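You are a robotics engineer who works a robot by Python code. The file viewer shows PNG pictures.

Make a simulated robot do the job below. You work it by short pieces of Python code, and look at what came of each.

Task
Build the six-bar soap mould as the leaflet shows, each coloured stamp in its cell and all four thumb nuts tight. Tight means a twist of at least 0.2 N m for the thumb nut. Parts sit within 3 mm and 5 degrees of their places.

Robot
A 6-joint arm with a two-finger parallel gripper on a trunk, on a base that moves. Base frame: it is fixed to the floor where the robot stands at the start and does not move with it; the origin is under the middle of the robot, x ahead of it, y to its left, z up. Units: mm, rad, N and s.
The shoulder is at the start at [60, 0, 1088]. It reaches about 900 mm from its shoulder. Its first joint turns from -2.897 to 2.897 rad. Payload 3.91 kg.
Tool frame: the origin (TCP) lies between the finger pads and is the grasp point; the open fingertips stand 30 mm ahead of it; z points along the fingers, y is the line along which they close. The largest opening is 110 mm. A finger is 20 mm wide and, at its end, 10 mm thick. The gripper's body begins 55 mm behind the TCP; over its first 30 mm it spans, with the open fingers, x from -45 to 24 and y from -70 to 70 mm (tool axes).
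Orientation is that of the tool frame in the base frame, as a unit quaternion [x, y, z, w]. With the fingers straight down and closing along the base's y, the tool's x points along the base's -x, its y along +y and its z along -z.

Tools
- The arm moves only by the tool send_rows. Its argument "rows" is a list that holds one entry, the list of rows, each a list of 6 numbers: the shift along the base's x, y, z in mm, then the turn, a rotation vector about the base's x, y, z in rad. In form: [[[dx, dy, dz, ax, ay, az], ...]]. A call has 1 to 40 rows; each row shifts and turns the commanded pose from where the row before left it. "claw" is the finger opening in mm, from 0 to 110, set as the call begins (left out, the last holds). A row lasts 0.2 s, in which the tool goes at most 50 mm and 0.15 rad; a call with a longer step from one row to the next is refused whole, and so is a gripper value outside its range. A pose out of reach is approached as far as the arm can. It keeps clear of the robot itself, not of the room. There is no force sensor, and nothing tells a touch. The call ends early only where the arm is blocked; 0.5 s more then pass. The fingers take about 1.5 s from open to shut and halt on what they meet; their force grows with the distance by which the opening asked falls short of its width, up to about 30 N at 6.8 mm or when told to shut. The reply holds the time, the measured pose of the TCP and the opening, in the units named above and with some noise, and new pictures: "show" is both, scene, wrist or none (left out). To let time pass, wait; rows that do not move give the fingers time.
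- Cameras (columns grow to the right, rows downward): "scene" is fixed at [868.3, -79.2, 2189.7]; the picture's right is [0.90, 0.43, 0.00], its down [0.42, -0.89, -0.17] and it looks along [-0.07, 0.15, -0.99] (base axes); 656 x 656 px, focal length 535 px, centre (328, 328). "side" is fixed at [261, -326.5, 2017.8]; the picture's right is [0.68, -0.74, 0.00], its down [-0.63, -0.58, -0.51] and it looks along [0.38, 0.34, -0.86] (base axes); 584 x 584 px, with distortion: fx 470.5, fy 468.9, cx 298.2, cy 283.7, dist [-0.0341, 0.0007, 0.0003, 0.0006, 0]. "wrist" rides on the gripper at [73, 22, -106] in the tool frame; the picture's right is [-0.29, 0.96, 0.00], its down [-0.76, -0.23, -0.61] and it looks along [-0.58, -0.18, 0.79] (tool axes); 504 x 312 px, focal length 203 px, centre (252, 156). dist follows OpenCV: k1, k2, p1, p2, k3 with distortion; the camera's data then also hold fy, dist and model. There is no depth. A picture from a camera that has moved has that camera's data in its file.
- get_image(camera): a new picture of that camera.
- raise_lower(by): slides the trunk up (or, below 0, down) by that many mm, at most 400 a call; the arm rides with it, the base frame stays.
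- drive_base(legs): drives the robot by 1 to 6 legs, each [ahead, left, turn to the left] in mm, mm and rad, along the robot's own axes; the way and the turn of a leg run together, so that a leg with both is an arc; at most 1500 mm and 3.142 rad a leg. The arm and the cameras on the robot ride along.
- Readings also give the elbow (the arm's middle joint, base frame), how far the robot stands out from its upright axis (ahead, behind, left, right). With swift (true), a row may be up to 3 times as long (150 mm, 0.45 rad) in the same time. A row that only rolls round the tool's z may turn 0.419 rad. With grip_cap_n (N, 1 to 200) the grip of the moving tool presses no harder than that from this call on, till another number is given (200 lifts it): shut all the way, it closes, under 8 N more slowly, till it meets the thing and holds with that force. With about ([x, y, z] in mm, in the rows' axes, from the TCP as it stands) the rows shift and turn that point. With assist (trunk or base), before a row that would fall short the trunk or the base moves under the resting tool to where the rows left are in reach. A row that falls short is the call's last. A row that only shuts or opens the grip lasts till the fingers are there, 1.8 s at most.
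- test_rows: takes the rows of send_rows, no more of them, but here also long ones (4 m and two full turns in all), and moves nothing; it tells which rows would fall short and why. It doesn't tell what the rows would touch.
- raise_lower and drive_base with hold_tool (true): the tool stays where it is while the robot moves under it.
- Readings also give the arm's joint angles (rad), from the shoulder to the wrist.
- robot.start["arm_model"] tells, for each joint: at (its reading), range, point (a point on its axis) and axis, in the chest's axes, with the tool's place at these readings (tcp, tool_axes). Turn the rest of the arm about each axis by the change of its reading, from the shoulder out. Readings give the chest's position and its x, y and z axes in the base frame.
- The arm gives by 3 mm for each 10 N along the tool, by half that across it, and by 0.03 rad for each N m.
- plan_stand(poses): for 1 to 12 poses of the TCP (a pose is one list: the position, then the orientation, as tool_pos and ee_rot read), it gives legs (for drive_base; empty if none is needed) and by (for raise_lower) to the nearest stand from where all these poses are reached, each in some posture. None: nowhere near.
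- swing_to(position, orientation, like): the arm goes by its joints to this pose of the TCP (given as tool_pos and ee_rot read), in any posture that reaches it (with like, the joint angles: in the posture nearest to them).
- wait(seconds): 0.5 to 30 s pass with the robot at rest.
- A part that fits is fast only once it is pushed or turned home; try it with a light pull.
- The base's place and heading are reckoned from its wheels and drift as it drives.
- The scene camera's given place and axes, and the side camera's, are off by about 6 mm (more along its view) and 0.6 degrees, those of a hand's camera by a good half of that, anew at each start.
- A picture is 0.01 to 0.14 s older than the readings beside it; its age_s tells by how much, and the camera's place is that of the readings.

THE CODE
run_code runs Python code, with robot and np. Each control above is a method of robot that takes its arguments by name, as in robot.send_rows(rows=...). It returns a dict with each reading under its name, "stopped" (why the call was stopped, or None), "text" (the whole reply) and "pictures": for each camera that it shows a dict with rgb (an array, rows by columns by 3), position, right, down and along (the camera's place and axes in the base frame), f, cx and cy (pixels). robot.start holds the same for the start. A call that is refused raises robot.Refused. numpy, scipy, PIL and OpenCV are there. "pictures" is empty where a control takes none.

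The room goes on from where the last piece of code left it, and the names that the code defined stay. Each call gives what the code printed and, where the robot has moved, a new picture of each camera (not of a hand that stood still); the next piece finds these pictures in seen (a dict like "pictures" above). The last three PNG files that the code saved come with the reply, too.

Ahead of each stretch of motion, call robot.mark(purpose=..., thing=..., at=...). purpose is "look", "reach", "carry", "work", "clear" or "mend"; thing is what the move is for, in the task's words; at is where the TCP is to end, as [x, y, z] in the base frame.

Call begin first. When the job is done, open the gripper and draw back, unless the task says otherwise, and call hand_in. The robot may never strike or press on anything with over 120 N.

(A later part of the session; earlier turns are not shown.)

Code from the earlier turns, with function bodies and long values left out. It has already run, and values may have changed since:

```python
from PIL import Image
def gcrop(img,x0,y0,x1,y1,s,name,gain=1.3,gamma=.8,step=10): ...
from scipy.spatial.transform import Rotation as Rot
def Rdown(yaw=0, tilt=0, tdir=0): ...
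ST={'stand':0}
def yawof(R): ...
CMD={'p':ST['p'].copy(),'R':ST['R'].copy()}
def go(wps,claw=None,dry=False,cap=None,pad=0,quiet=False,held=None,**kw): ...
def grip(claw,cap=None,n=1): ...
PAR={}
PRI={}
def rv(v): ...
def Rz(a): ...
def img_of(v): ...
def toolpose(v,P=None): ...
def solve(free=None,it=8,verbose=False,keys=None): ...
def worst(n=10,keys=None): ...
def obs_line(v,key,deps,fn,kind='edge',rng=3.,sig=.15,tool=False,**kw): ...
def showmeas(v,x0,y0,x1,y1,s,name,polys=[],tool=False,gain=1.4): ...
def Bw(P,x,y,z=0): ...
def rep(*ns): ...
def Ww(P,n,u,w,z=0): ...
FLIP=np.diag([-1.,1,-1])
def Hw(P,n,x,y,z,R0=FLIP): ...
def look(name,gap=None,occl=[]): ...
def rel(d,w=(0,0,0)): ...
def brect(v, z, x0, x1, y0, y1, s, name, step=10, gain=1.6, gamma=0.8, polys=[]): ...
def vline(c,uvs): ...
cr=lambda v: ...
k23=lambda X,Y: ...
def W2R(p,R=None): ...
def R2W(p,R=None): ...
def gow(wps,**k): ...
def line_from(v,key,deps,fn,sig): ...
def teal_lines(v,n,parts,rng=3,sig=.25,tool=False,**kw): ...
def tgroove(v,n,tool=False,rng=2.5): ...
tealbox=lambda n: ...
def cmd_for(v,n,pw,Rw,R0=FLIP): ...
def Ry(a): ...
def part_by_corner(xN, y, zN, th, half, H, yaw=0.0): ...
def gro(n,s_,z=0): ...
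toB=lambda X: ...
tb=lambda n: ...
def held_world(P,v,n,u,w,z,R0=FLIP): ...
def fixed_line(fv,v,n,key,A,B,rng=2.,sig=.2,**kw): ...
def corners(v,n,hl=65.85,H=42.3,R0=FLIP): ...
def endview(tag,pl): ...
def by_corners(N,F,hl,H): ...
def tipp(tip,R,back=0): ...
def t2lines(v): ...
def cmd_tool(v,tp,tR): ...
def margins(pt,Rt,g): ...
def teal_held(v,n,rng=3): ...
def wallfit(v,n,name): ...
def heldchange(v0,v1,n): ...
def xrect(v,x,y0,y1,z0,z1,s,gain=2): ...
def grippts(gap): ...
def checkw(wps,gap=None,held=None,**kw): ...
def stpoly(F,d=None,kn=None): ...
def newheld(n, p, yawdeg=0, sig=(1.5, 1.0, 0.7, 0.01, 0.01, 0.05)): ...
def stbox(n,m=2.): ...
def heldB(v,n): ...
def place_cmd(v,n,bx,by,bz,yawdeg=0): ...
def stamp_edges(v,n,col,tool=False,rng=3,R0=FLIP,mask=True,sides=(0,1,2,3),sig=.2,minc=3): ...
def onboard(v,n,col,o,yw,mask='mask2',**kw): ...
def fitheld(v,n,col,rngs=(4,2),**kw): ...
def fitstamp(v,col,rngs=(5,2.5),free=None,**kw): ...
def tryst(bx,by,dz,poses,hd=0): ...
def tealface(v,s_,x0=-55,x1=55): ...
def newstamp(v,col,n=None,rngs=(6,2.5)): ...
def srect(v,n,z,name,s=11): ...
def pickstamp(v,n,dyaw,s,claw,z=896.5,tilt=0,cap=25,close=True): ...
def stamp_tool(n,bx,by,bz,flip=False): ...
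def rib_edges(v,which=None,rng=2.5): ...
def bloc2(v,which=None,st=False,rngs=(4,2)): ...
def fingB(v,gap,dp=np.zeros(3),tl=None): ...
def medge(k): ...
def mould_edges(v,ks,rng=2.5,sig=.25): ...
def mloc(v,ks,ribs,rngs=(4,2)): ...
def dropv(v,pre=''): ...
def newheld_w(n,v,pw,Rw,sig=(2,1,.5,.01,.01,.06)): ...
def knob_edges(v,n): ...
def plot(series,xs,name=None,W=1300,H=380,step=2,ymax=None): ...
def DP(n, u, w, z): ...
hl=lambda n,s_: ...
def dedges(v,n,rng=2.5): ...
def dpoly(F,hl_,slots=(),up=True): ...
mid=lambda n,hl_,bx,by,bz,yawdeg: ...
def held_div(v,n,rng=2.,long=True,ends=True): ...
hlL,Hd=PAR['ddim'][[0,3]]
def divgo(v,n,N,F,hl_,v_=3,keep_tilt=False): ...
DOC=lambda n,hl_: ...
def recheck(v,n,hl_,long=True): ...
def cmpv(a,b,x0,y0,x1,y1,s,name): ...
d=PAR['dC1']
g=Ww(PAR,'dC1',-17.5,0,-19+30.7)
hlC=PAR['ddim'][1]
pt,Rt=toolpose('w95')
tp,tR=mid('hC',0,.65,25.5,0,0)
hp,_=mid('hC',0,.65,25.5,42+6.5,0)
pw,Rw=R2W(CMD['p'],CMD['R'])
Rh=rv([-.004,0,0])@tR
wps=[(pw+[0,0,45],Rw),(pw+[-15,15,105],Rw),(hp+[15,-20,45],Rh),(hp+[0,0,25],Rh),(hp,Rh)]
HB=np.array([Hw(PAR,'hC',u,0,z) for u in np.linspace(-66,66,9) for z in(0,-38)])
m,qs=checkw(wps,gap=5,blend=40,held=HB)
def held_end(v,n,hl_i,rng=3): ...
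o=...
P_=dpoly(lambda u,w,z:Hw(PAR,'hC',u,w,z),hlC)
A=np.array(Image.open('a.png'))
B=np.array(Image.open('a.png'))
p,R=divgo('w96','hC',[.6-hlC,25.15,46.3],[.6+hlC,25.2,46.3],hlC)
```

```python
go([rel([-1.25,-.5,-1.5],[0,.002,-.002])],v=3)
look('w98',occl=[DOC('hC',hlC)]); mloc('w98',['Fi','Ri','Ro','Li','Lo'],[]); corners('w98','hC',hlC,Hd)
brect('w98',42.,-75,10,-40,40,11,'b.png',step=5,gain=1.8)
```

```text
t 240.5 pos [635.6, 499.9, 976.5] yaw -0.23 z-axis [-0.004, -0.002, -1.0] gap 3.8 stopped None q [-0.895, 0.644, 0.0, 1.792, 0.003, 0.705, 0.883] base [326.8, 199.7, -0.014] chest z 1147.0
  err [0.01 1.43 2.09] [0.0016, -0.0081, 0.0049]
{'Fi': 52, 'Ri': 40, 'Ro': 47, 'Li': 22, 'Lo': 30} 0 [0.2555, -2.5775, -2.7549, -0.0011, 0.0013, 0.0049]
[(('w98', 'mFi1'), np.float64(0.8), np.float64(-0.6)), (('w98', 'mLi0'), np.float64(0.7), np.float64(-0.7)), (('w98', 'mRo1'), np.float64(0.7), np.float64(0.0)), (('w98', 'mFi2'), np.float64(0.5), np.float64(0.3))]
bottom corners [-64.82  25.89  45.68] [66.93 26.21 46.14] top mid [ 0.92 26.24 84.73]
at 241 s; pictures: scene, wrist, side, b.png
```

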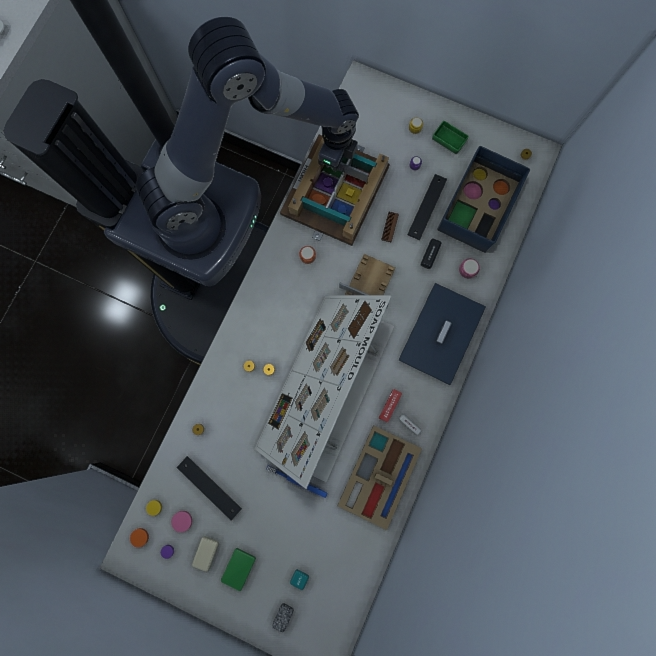

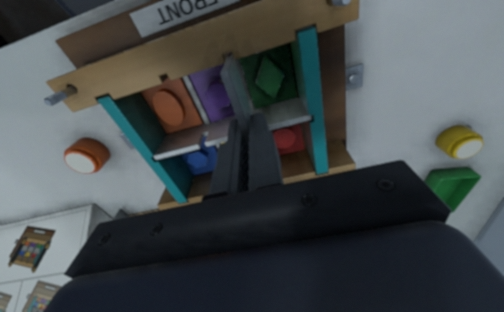

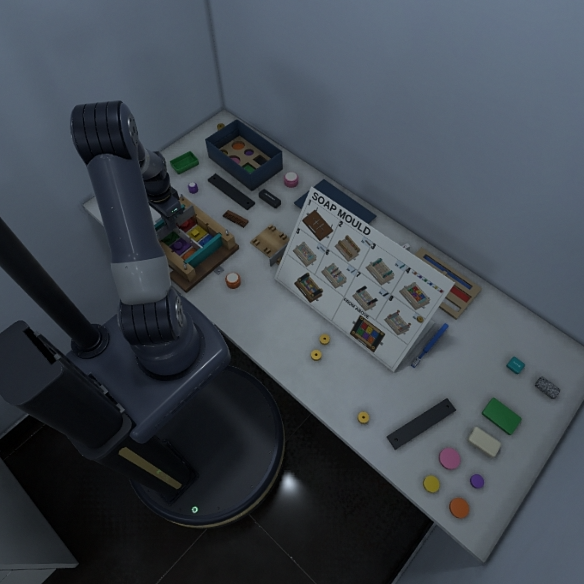

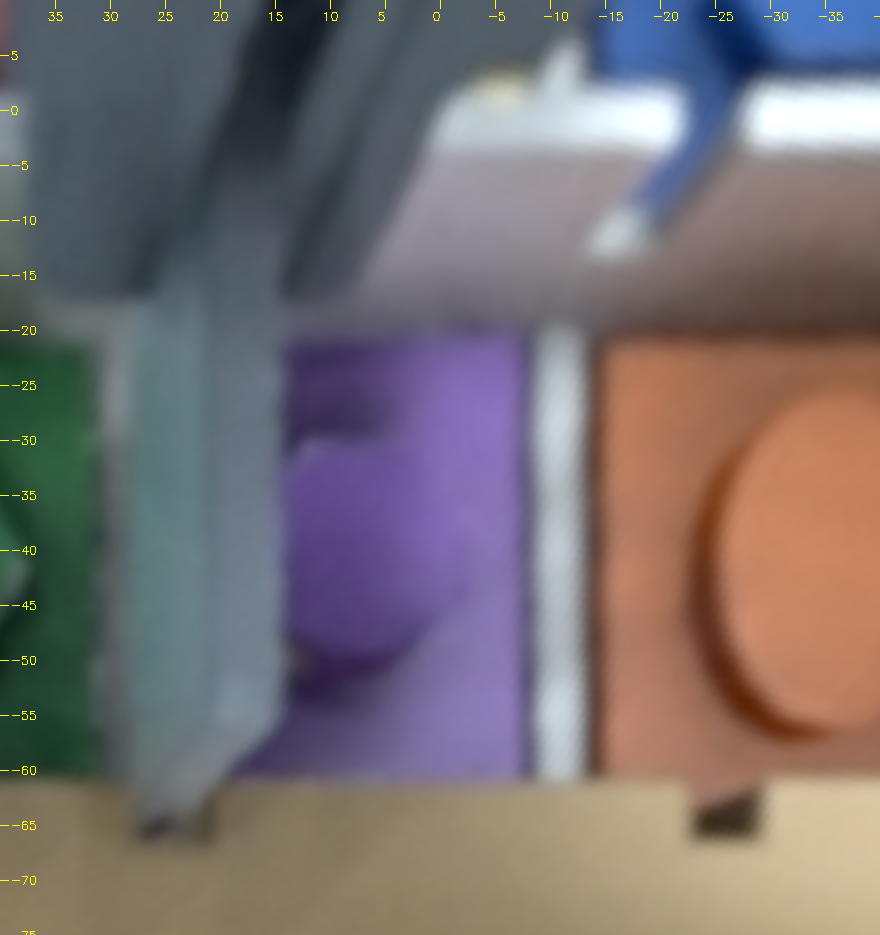

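```python
go([rel([-.85,-1.25,-.5])],v=3)
look('w99',occl=[DOC('hC',hlC)]); mloc('w99',['Fi','Ri','Ro','Li','Lo'],[]); corners('w99','hC',hlC,Hd)
brect('w99',42.,-75,10,-40,40,11,'b.png',step=5,gain=1.8)
```

```text
t 241.1 pos [634.6, 497.4, 973.9] yaw -0.23 z-axis [-0.004, -0.002, -1.0] gap 3.8 stopped None q [-0.897, 0.644, 0.0, 1.801, 0.003, 0.698, 0.885] base [326.8, 199.6, -0.014] chest z 1147.0
  err [-0.14  0.18 -0.01] [0.0016, -0.0081, 0.0049]
{'Fi': 53, 'Ri': 40, 'Ro': 45, 'Li': 19, 'Lo': 28} 0 [1.347, -2.7196, -2.1441, -0.0021, 0.0007, 0.0052]
[(('w99', 'mLi0'), np.float64(0.9), np.float64(-0.9)), (('w99', 'mFi1'), np.float64(0.9), np.float64(-0.7)), (('w99', 'mRo1'), np.float64(0.7), np.float64(-0.1)), (('w99', 'mFi2'), np.float64(0.4), np.float64(0.3))]
bottom corners [-66.89  24.58  44.37] [64.86 24.85 44.75] top mid [-1.13 24.83 83.38]
at 241 s; pictures: scene, wrist, side, b.png
```

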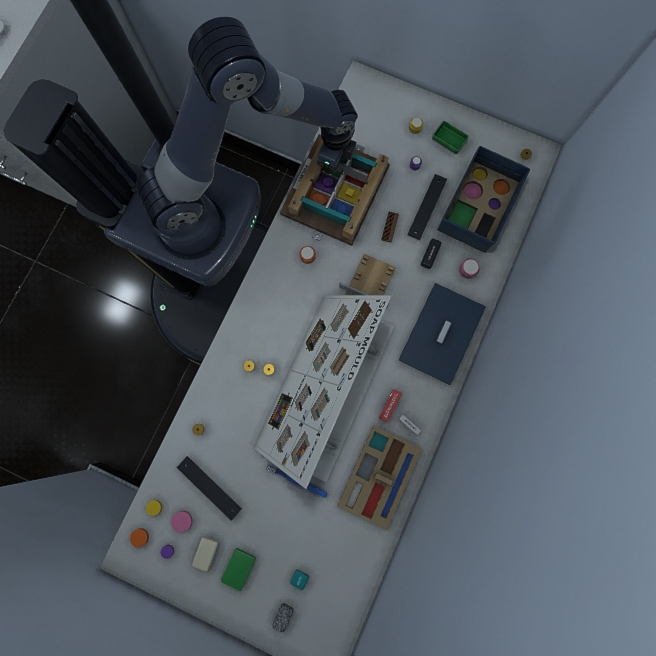

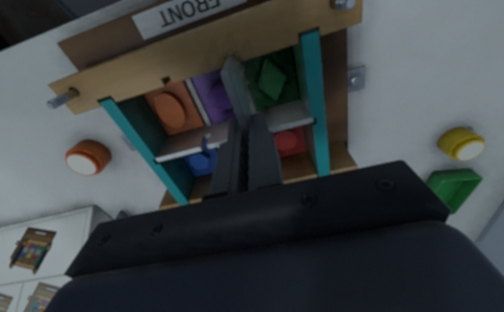

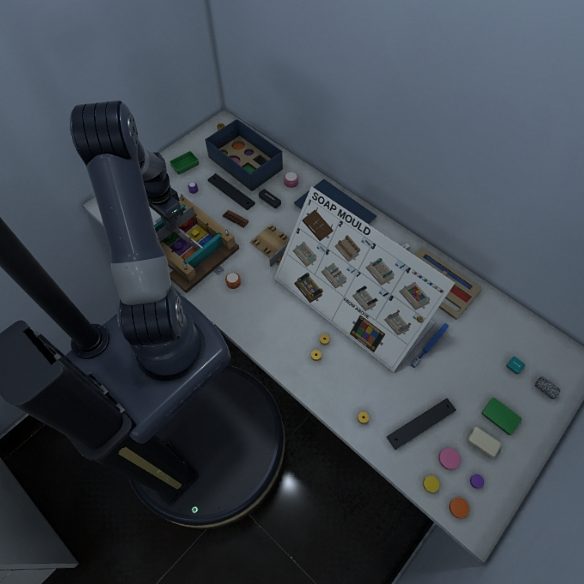

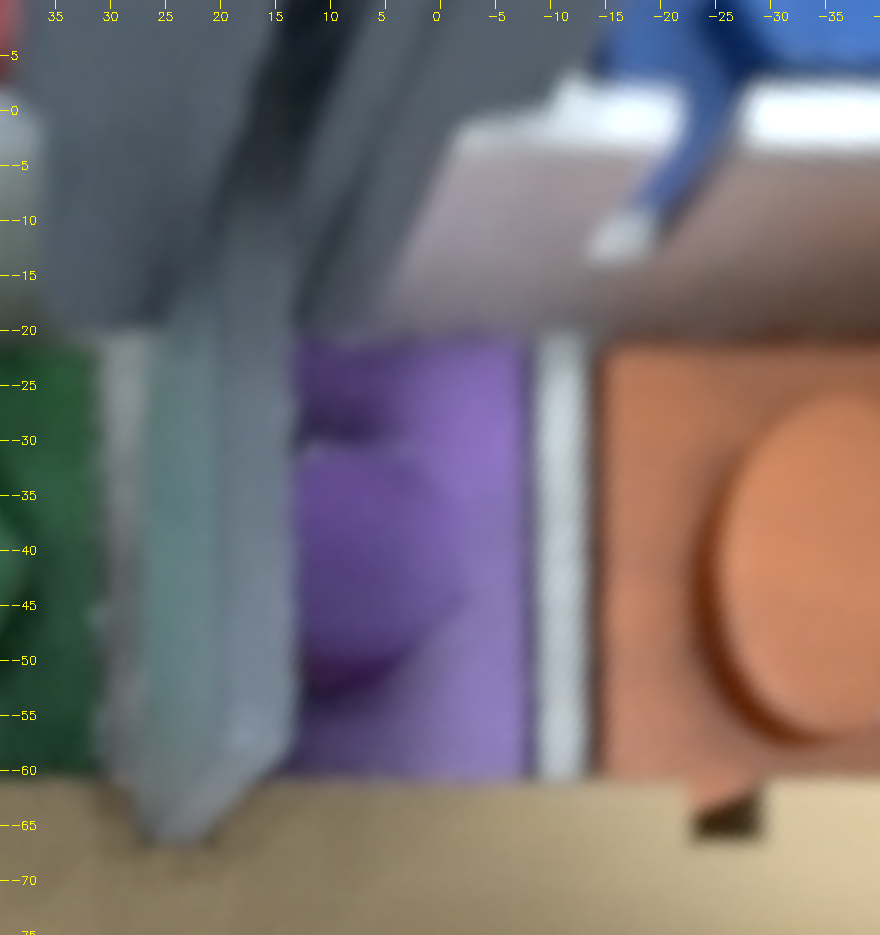

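```python
go([rel([1.4,.25,-.6])],v=3)
look('w100',occl=[DOC('hC',hlC)]); mloc('w100',['Fi','Ri','Ro','Li','Lo'],[]); corners('w100','hC',hlC,Hd)
def cornersB(v,n,hl_): return toB(held_world(PAR,v,n,-hl_,0,-Hd)),toB(held_world(PAR,v,n,hl_,0,-Hd))
N,F=cornersB('w100','hC',hlC)
brect('w100',42.,-75,10,-40,40,11,'b.png',step=5,gain=1.8)
```

```text
t 241.6 pos [636.0, 498.1, 973.7] yaw -0.11 z-axis [-0.004, -0.002, -1.0] gap 3.8 stopped None q [-0.894, 0.648, 0.0, 1.796, 0.003, 0.698, 0.883] base [326.8, 199.6, -0.014] chest z 1147.0
  err [-0.14  0.63  0.39] [0.0016, -0.0081, 0.0069]
{'Fi': 55, 'Ri': 42, 'Ro': 46, 'Li': 44, 'Lo': 53} 0 [0.2213, -2.0527, -2.6197, -0.0001, 0.0002, 0.0046]
[(('w100', 'mFi1'), np.float64(0.7), np.float64(-0.5)), (('w100', 'mRo1'), np.float64(0.7), np.float64(-0.1)), (('w100', 'mFi0'), np.float64(0.5), np.float64(0.3)), (('w100', 'mLi1'), np.float64(0.4), np.float64(0.3))]
bottom corners [-65.18  25.05  43.4 ] [66.57 25.56 43.98] top mid [ 0.52 25.52 82.51]
at 242 s; pictures: scene, wrist, side, b.png
```

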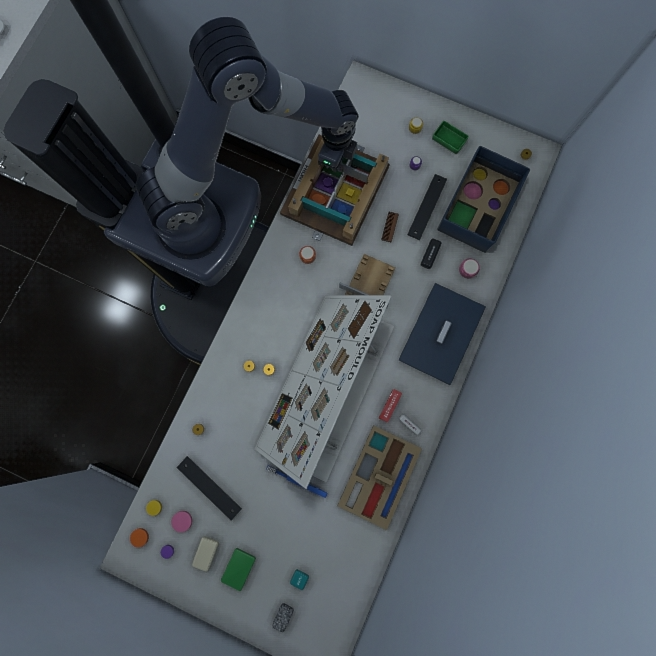

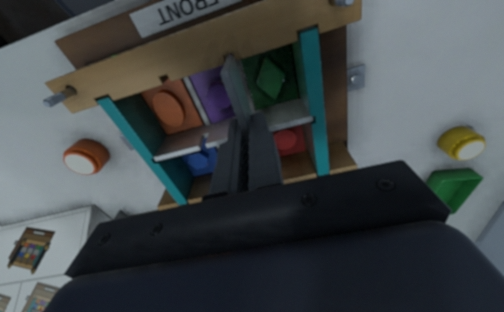

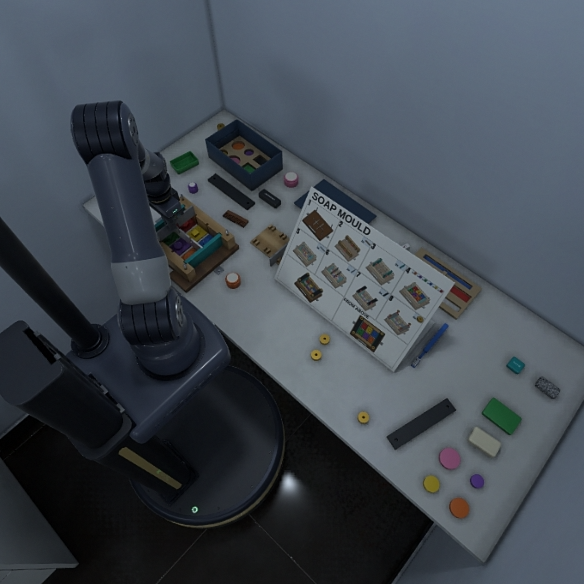

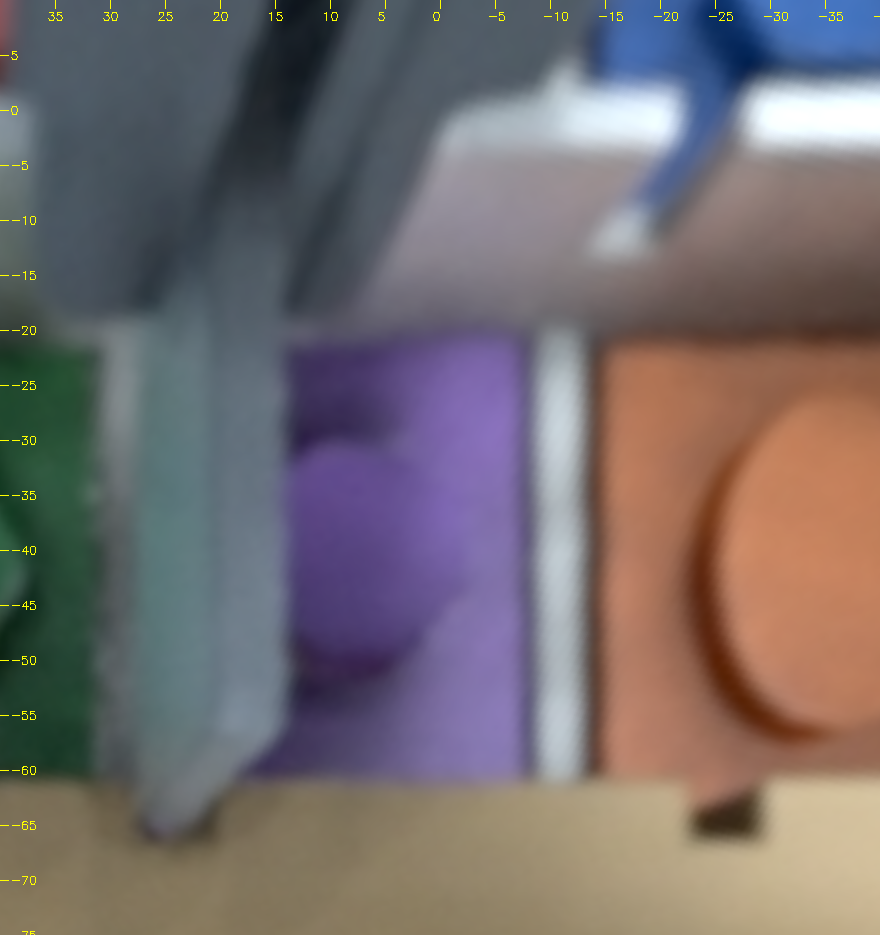

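```python
go([rel([0,-.2,-8])],v=3.5)
look('w101',occl=[DOC('hC',hlC)]); mloc('w101',['Fi','Ri','Ro','Li','Lo'],[]); corners('w101','hC',hlC,Hd)
cmpv('w100','w101',205,40,270,130,8,'a.png')
```

```text
t 242.5 pos [634.8, 497.6, 966.4] yaw -0.23 z-axis [-0.004, -0.002, -1.0] gap 3.8 stopped None q [-0.895, 0.665, 0.0, 1.801, 0.003, 0.677, 0.883] base [326.8, 199.6, -0.014] chest z 1147.0
  err [-1.34  0.33  1.09] [0.0016, -0.0081, 0.0049]
{'Fi': 54, 'Ri': 40, 'Ro': 39, 'Li': 0, 'Lo': 0} 0 [-0.6432, -0.4743, 0.5405, -0.0019, 0.0007, 0.0031]
[(('w101', 'mFi1'), np.float64(0.7), np.float64(-0.6)), (('w101', 'mRo1'), np.float64(0.6), np.float64(-0.1)), (('w101', 'mFi2'), np.float64(0.6), np.float64(0.4)), (('w101', 'mFi0'), np.float64(0.3), np.float64(0.2))]
bottom corners [-66.45  27.13  39.11] [65.3  27.31 39.5 ] top mid [-0.69 27.42 78.12]
at 243 s; pictures: scene, wrist, side, a.png
```

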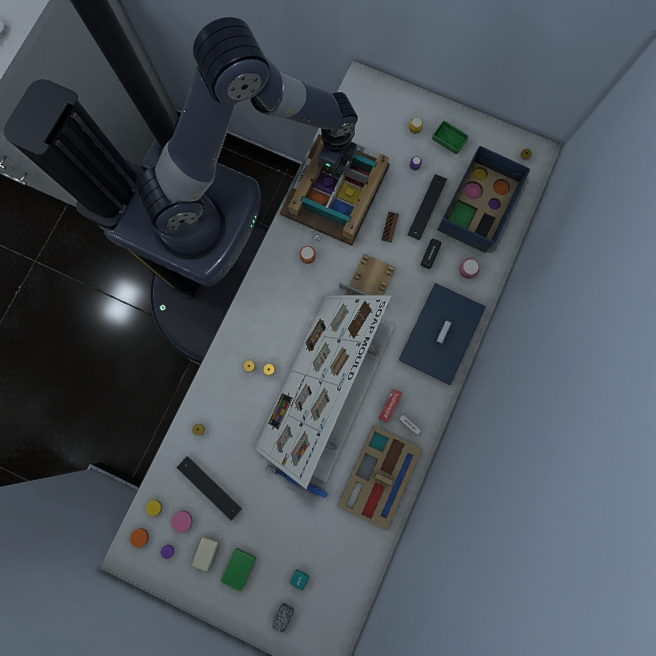

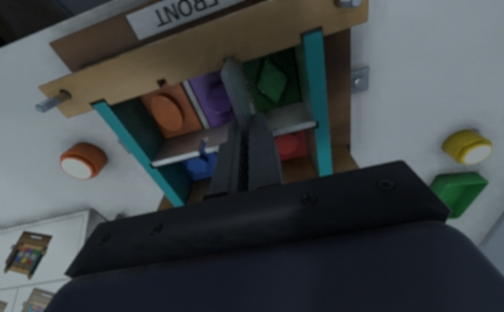

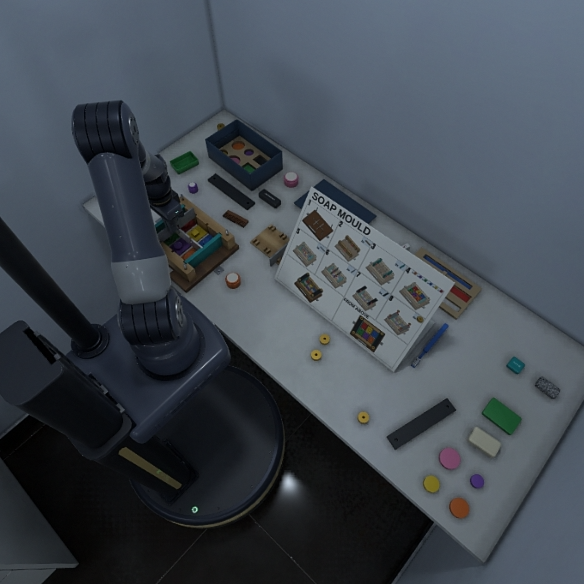

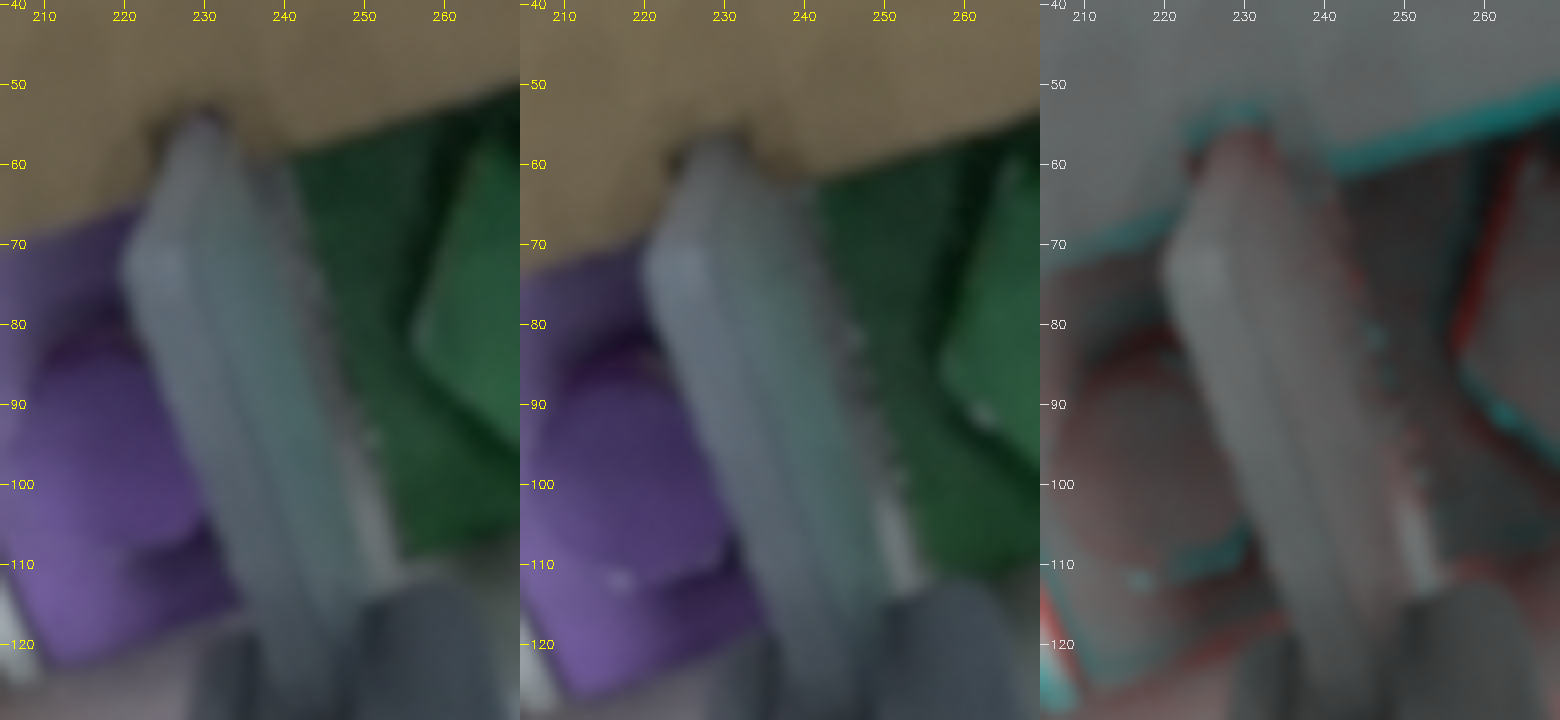

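```python
def mloc2(v,prev,ks,ribs=[]):
    dropv(v,'m'); PAR['dv_'+v][:]=PAR['dv_'+prev]; mloc(v,ks,ribs,(5,3,1.5))
KS=['Fi','Ri','Ro','Li','Lo']
mloc2('w101','w100',KS); corners('w101','hC',hlC,Hd); N,F=cornersB('w101','hC',hlC)
if abs(N[1]-25.1)<1 and N[2]<38.5:
    go([rel([np.clip(.6-(N[0]+F[0])/2,-.8,.8),0,-(N[2]-24)])],v=5)
    look('w102',occl=[DOC('hC',hlC)]); mloc2('w102','w101',KS); corners('w102','hC',hlC,Hd)
    cmpv('w101','w102',205,40,270,130,8,'a.png')
```

```text
{'Fi': 57, 'Ri': 40, 'Ro': 40, 'Li': 43, 'Lo': 51} 0 [-0.1494, -3.0826, -2.2751, -0.0013, -0.0004, 0.0046]
[(('w101', 'mFi1'), np.float64(0.7), np.float64(-0.6)), (('w101', 'mRo1'), np.float64(0.7), np.float64(-0.2)), (('w101', 'mLi0'), np.float64(0.4), np.float64(-0.4)), (('w101', 'mFi0'), np.float64(0.4), np.float64(0.3))]
bottom corners [-65.89  24.49  36.24] [65.86 24.86 36.78] top mid [-0.17 24.85 75.33]
t 243.4 pos [634.8, 496.9, 953.7] yaw -0.23 z-axis [-0.004, -0.002, -1.0] gap 3.8 stopped None q [-0.892, 0.698, 0.0, 1.803, 0.003, 0.644, 0.88] base [326.8, 199.7, -0.014] chest z 1147.0
  err [-1.95 -0.37  0.64] [0.0016, -0.0081, 0.0049]
{'Fi': 61, 'Ri': 38, 'Ro': 46, 'Li': 42, 'Lo': 51} 0 [2.3319, -3.2584, -1.9453, -0.0013, -0.001, 0.0048]
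[(('w102', 'mFi1'), np.float64(0.7), np.float64(-0.6)), (('w102', 'mRi1'), np.float64(0.6), np.float64(0.6)), (('w102', 'mLi0'), np.float64(0.5), np.float64(-0.4)), (('w102', 'mRo1'), np.float64(0.4), np.float64(-0.4))]
bottom corners [-65.22  23.85  23.37] [66.53 24.2  24.05] top mid [ 0.46 24.23 62.53]
at 243 s; pictures: scene, wrist, side, a.png
```

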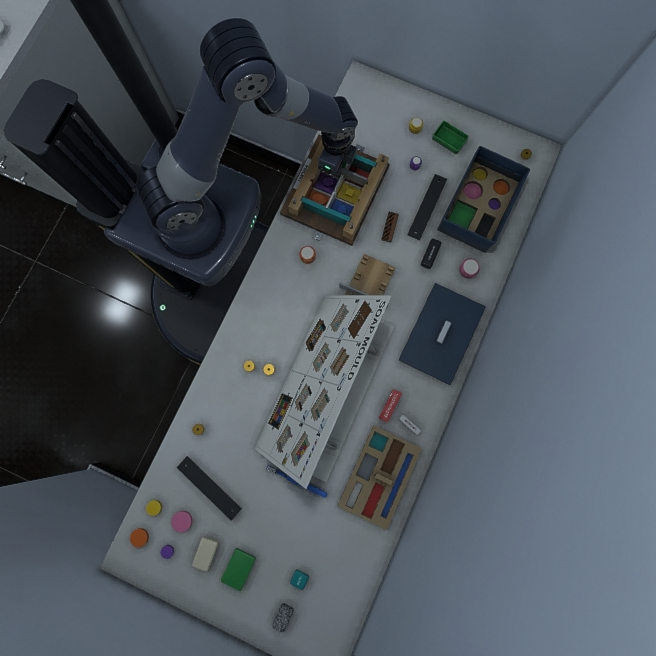

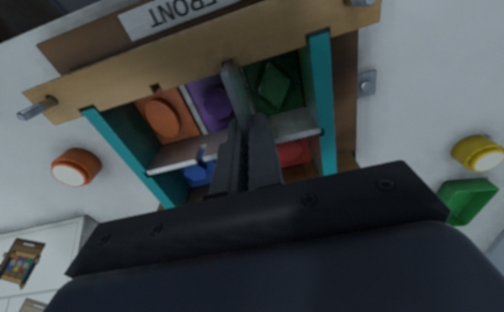

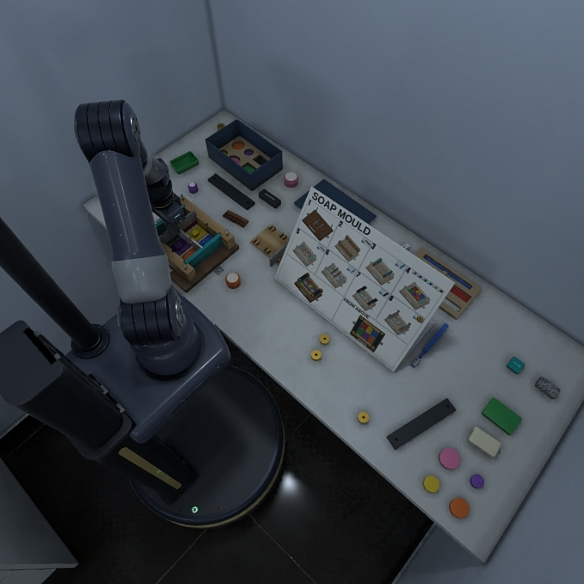

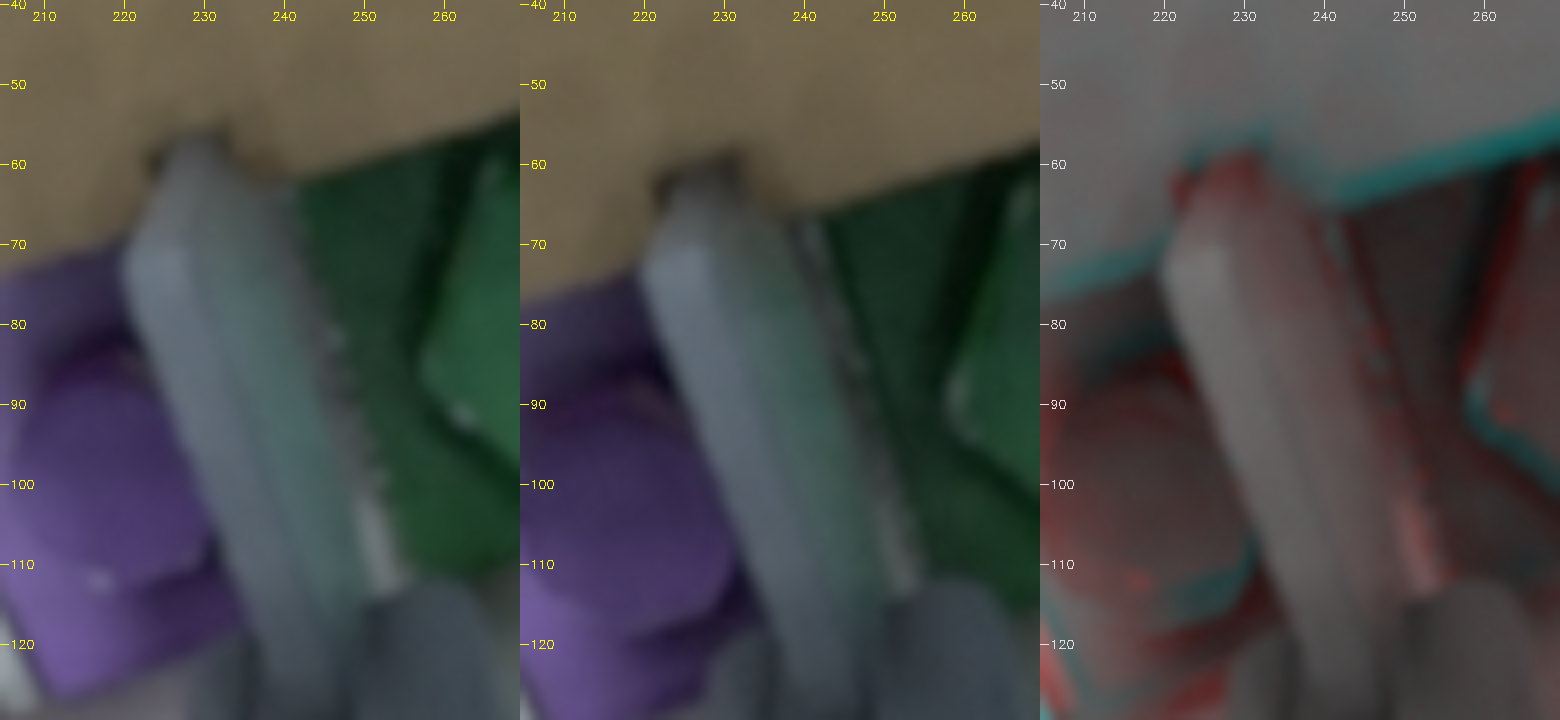

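```python
go([rel([0,1.3,-1]),rel([0,1.3,-8])],v=3,blend=.5)
look('w103',occl=[DOC('hC',hlC)]); mloc2('w103','w102',KS); corners('w103','hC',hlC,Hd)
cmpv('w102','w103',205,40,270,130,8,'a.png')
```

```text
t 244.3 pos [635.6, 497.6, 945.0] yaw -0.34 z-axis [-0.004, -0.006, -1.0] gap 3.8 stopped None q [-0.895, 0.721, 0.0, 1.799, 0.0, 0.628, 0.887] base [326.8, 199.6, -0.014] chest z 1147.0
  err [-1.15 -0.97 -0.06] [-0.0024, -0.0081, 0.0029]
{'Fi': 66, 'Ri': 38, 'Ro': 44, 'Li': 41, 'Lo': 49} 0 [1.3081, -1.9699, -1.7559, -0.0006, -0.0012, 0.0044]
[(('w103', 'mRi1'), np.float64(0.6), np.float64(0.6)), (('w103', 'mFi1'), np.float64(0.6), np.float64(-0.5)), (('w103', 'mLi0'), np.float64(0.6), np.float64(-0.5)), (('w103', 'mRo1'), np.float64(0.5), np.float64(-0.5))]
bottom corners [-65.15  24.56  15.79] [66.6  24.83 16.39] top mid [ 0.55 24.96 54.91]
at 244 s; pictures: scene, wrist, side, a.png
```

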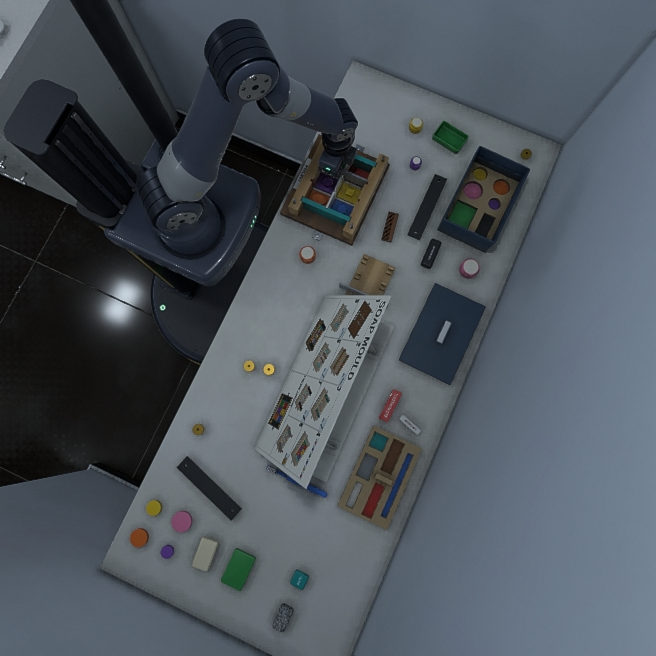

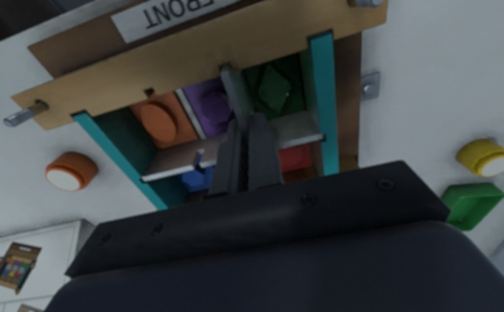

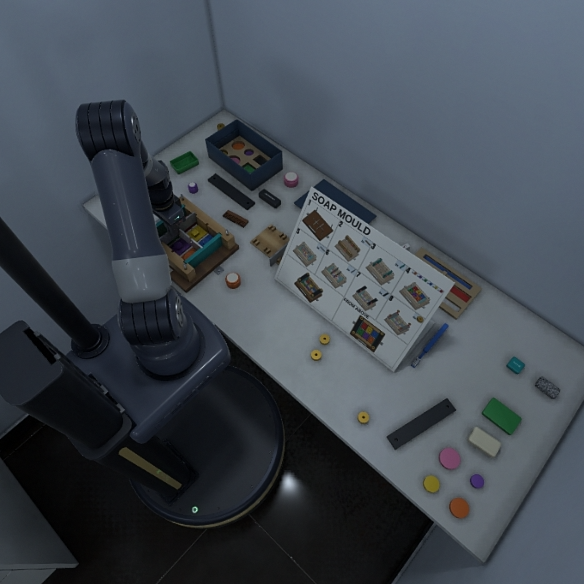

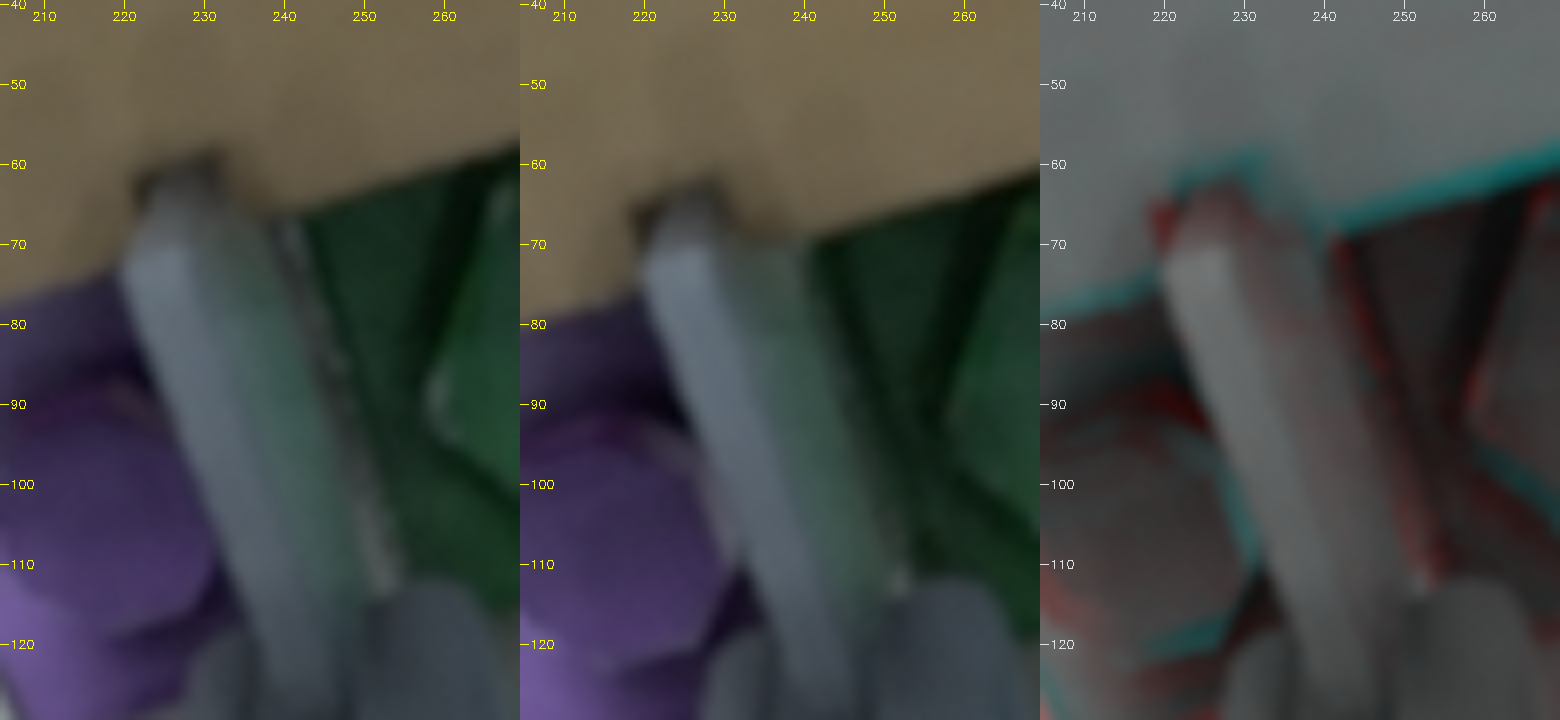

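```python
robot.mark(purpose='work',thing='cross divider',at=[float(x) for x in CMD['p']+[0,.9,-16.8]])
go([rel([0,.9,-4]),rel([0,.9,-16.8])],v=4.5,blend=2)
look('w104',occl=[DOC('hC',hlC)]); mloc2('w104','w103',KS); corners('w104','hC',hlC,Hd)
cmpv('w103','w104',205,40,270,130,8,'a.png')
```

```text
t 245.4 pos [635.0, 496.9, 929.4] yaw -0.34 z-axis [-0.004, -0.008, -1.0] gap 3.8 stopped None q [-0.897, 0.763, 0.0, 1.794, -0.002, 0.593, 0.89] base [326.8, 199.6, -0.014] chest z 1148.1
  err [-1.75 -2.57  1.14] [-0.0044, -0.0081, 0.0029]
{'Fi': 73, 'Ri': 35, 'Ro': 43, 'Li': 38, 'Lo': 47} 0 [2.0115, -2.2133, -0.786, -0.0002, -0.0013, 0.0048]
[(('w104', 'mRi1'), np.float64(0.7), np.float64(0.7)), (('w104', 'mRo1'), np.float64(0.6), np.float64(-0.6)), (('w104', 'mLi0'), np.float64(0.6), np.float64(-0.5)), (('w104', 'mFi1'), np.float64(0.5), np.float64(-0.4))]
bottom corners [-64.98  24.54   0.8 ] [66.77 24.74  1.32] top mid [ 0.74 25.   39.88]
at 245 s; pictures: scene, wrist, side, a.png
```

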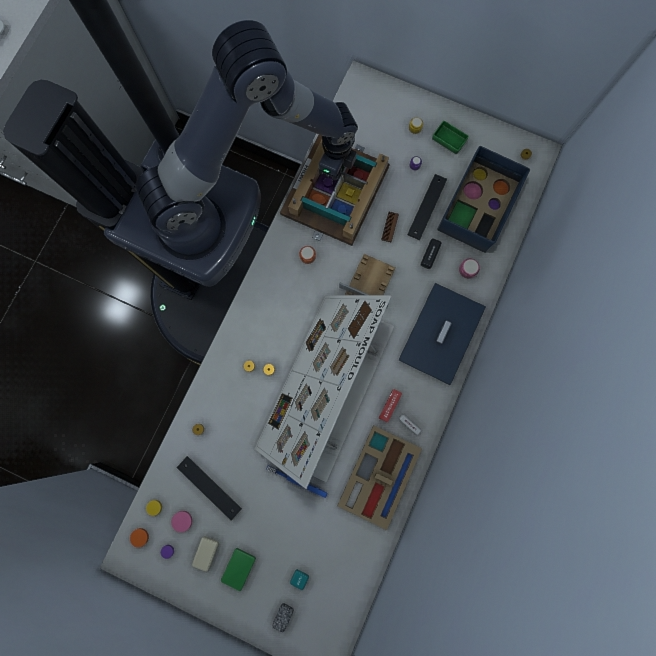

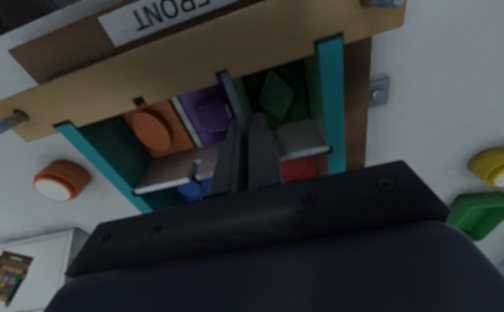

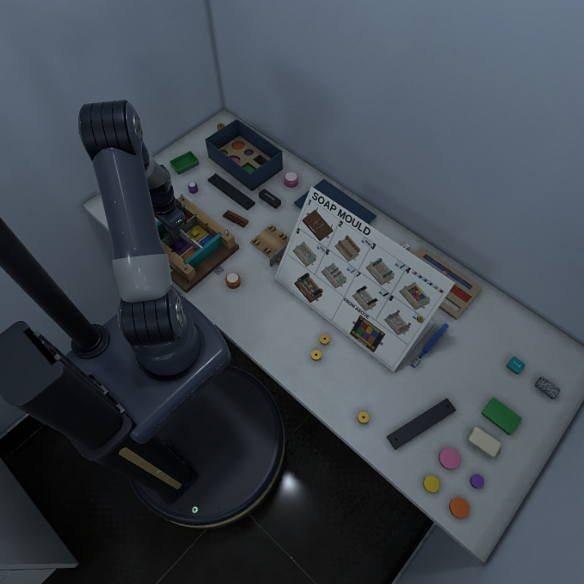

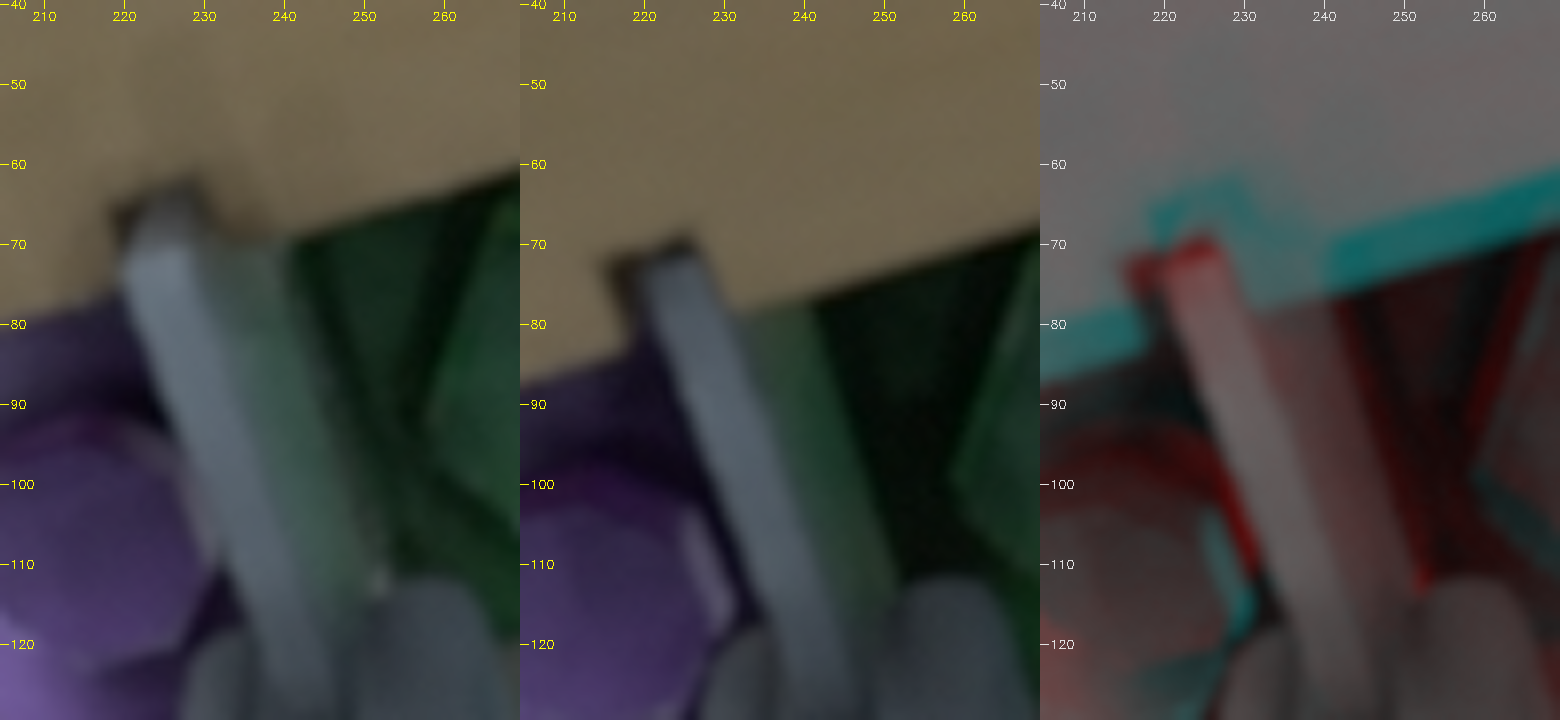

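```python
robot.mark(purpose='clear',thing='cross divider',at=[float(x) for x in CMD['p']+[5,-10,75]])
go([rel([.3,-1.3,-.5])],v=3)
pw,Rw=R2W(CMD['p'],CMD['R'])
grip(16)
gow([(pw+[0,0,28],Rw),(pw+[8,-25,75],Rw)],v=30,blend=15)
look('w105'); PAR['dv_w105'][:]=[.5,-2,-2,0,0,.004]; mloc('w105',KS,[],(5,3,1.5))
brect('w105',40.,-70,70,-85,80,6,'a.png',step=5,gain=2.2)
d=PAR['dC2']; yw=np.degrees(d[3]); Rg=Rdown(yw,20,yw); g=tipp(Ww(PAR,'dC2',-36,0,-18),Rg,.7); print(g)
wps=[([730,340,1015],Rdown(yw,12,yw)),(g+[-12,8,75],Rg),(g+[-5,0,33],Rg)]
m,qs=checkw(wps+[(g,Rg)],gap=18,blend=40); print(np.round(m[:,1:3].T))
```

```text
t 245.7 pos [635.0, 496.8, 929.4] yaw -0.34 z-axis [-0.006, -0.006, -1.0] gap 3.8 stopped None q [-0.894, 0.761, 0.0, 1.796, 0.002, 0.59, 0.885] base [326.8, 199.6, -0.014] chest z 1148.1
  err [-2.05 -1.37  1.64] [-0.0024, -0.0061, 0.0029]
t 246.4 pos [635.7, 498.9, 927.6] yaw -0.34 z-axis [-0.01, 0.002, -0.9999] gap 16.0 stopped None q [-0.89, 0.766, 0.0, 1.798, 0.016, 0.581, 0.869] base [326.9, 199.8, -0.014] chest z 1149.1
t 247.9 pos [641.8, 472.7, 1003.7] yaw -0.34 z-axis [-0.01, 0.004, -0.9999] gap 16.0 stopped None q [-0.834, 0.555, 0.0, 1.829, 0.012, 0.761, 0.815] base [326.8, 199.6, -0.014] chest z 1149.1
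  err [-2.9  -0.36  0.94] [0.0076, -0.0022, 0.0028]
{'Fi': 52, 'Ri': 34, 'Ro': 44, 'Li': 45, 'Lo': 52} 0 [0.1721, -1.8125, -4.032, -0.0006, -0.0009, 0.0031]
[(('w105', 'mFi0'), np.float64(0.8), np.float64(-0.3)), (('w105', 'mRo1'), np.float64(0.5), np.float64(0.4)), (('w105', 'mLi0'), np.float64(0.4), np.float64(-0.3)), (('w105', 'mLi1'), np.float64(0.3), np.float64(0.2))]
[781.36 234.3  912.38]
n 12 ikerr 0.0 arm-leaf 33 grip-leaf 12 back 341 left 329 zmin 880.1 
 q min [-0.8   0.46  0.    1.84 -1.19  0.05  0.41] 
 q max [-0.13  0.78  0.    2.04 -0.01  0.75  1.31] end [-0.13  0.78  0.    2.   -1.19  0.05  1.31]
[[286. 263. 230. 197. 164. 130. 100.  72.  55.  44.  38.  33.]
 [258. 234. 200. 166. 133.  93.  54.  24.  14.  13.  12.  13.]]
at 248 s; pictures: scene, wrist, side, a.png
```

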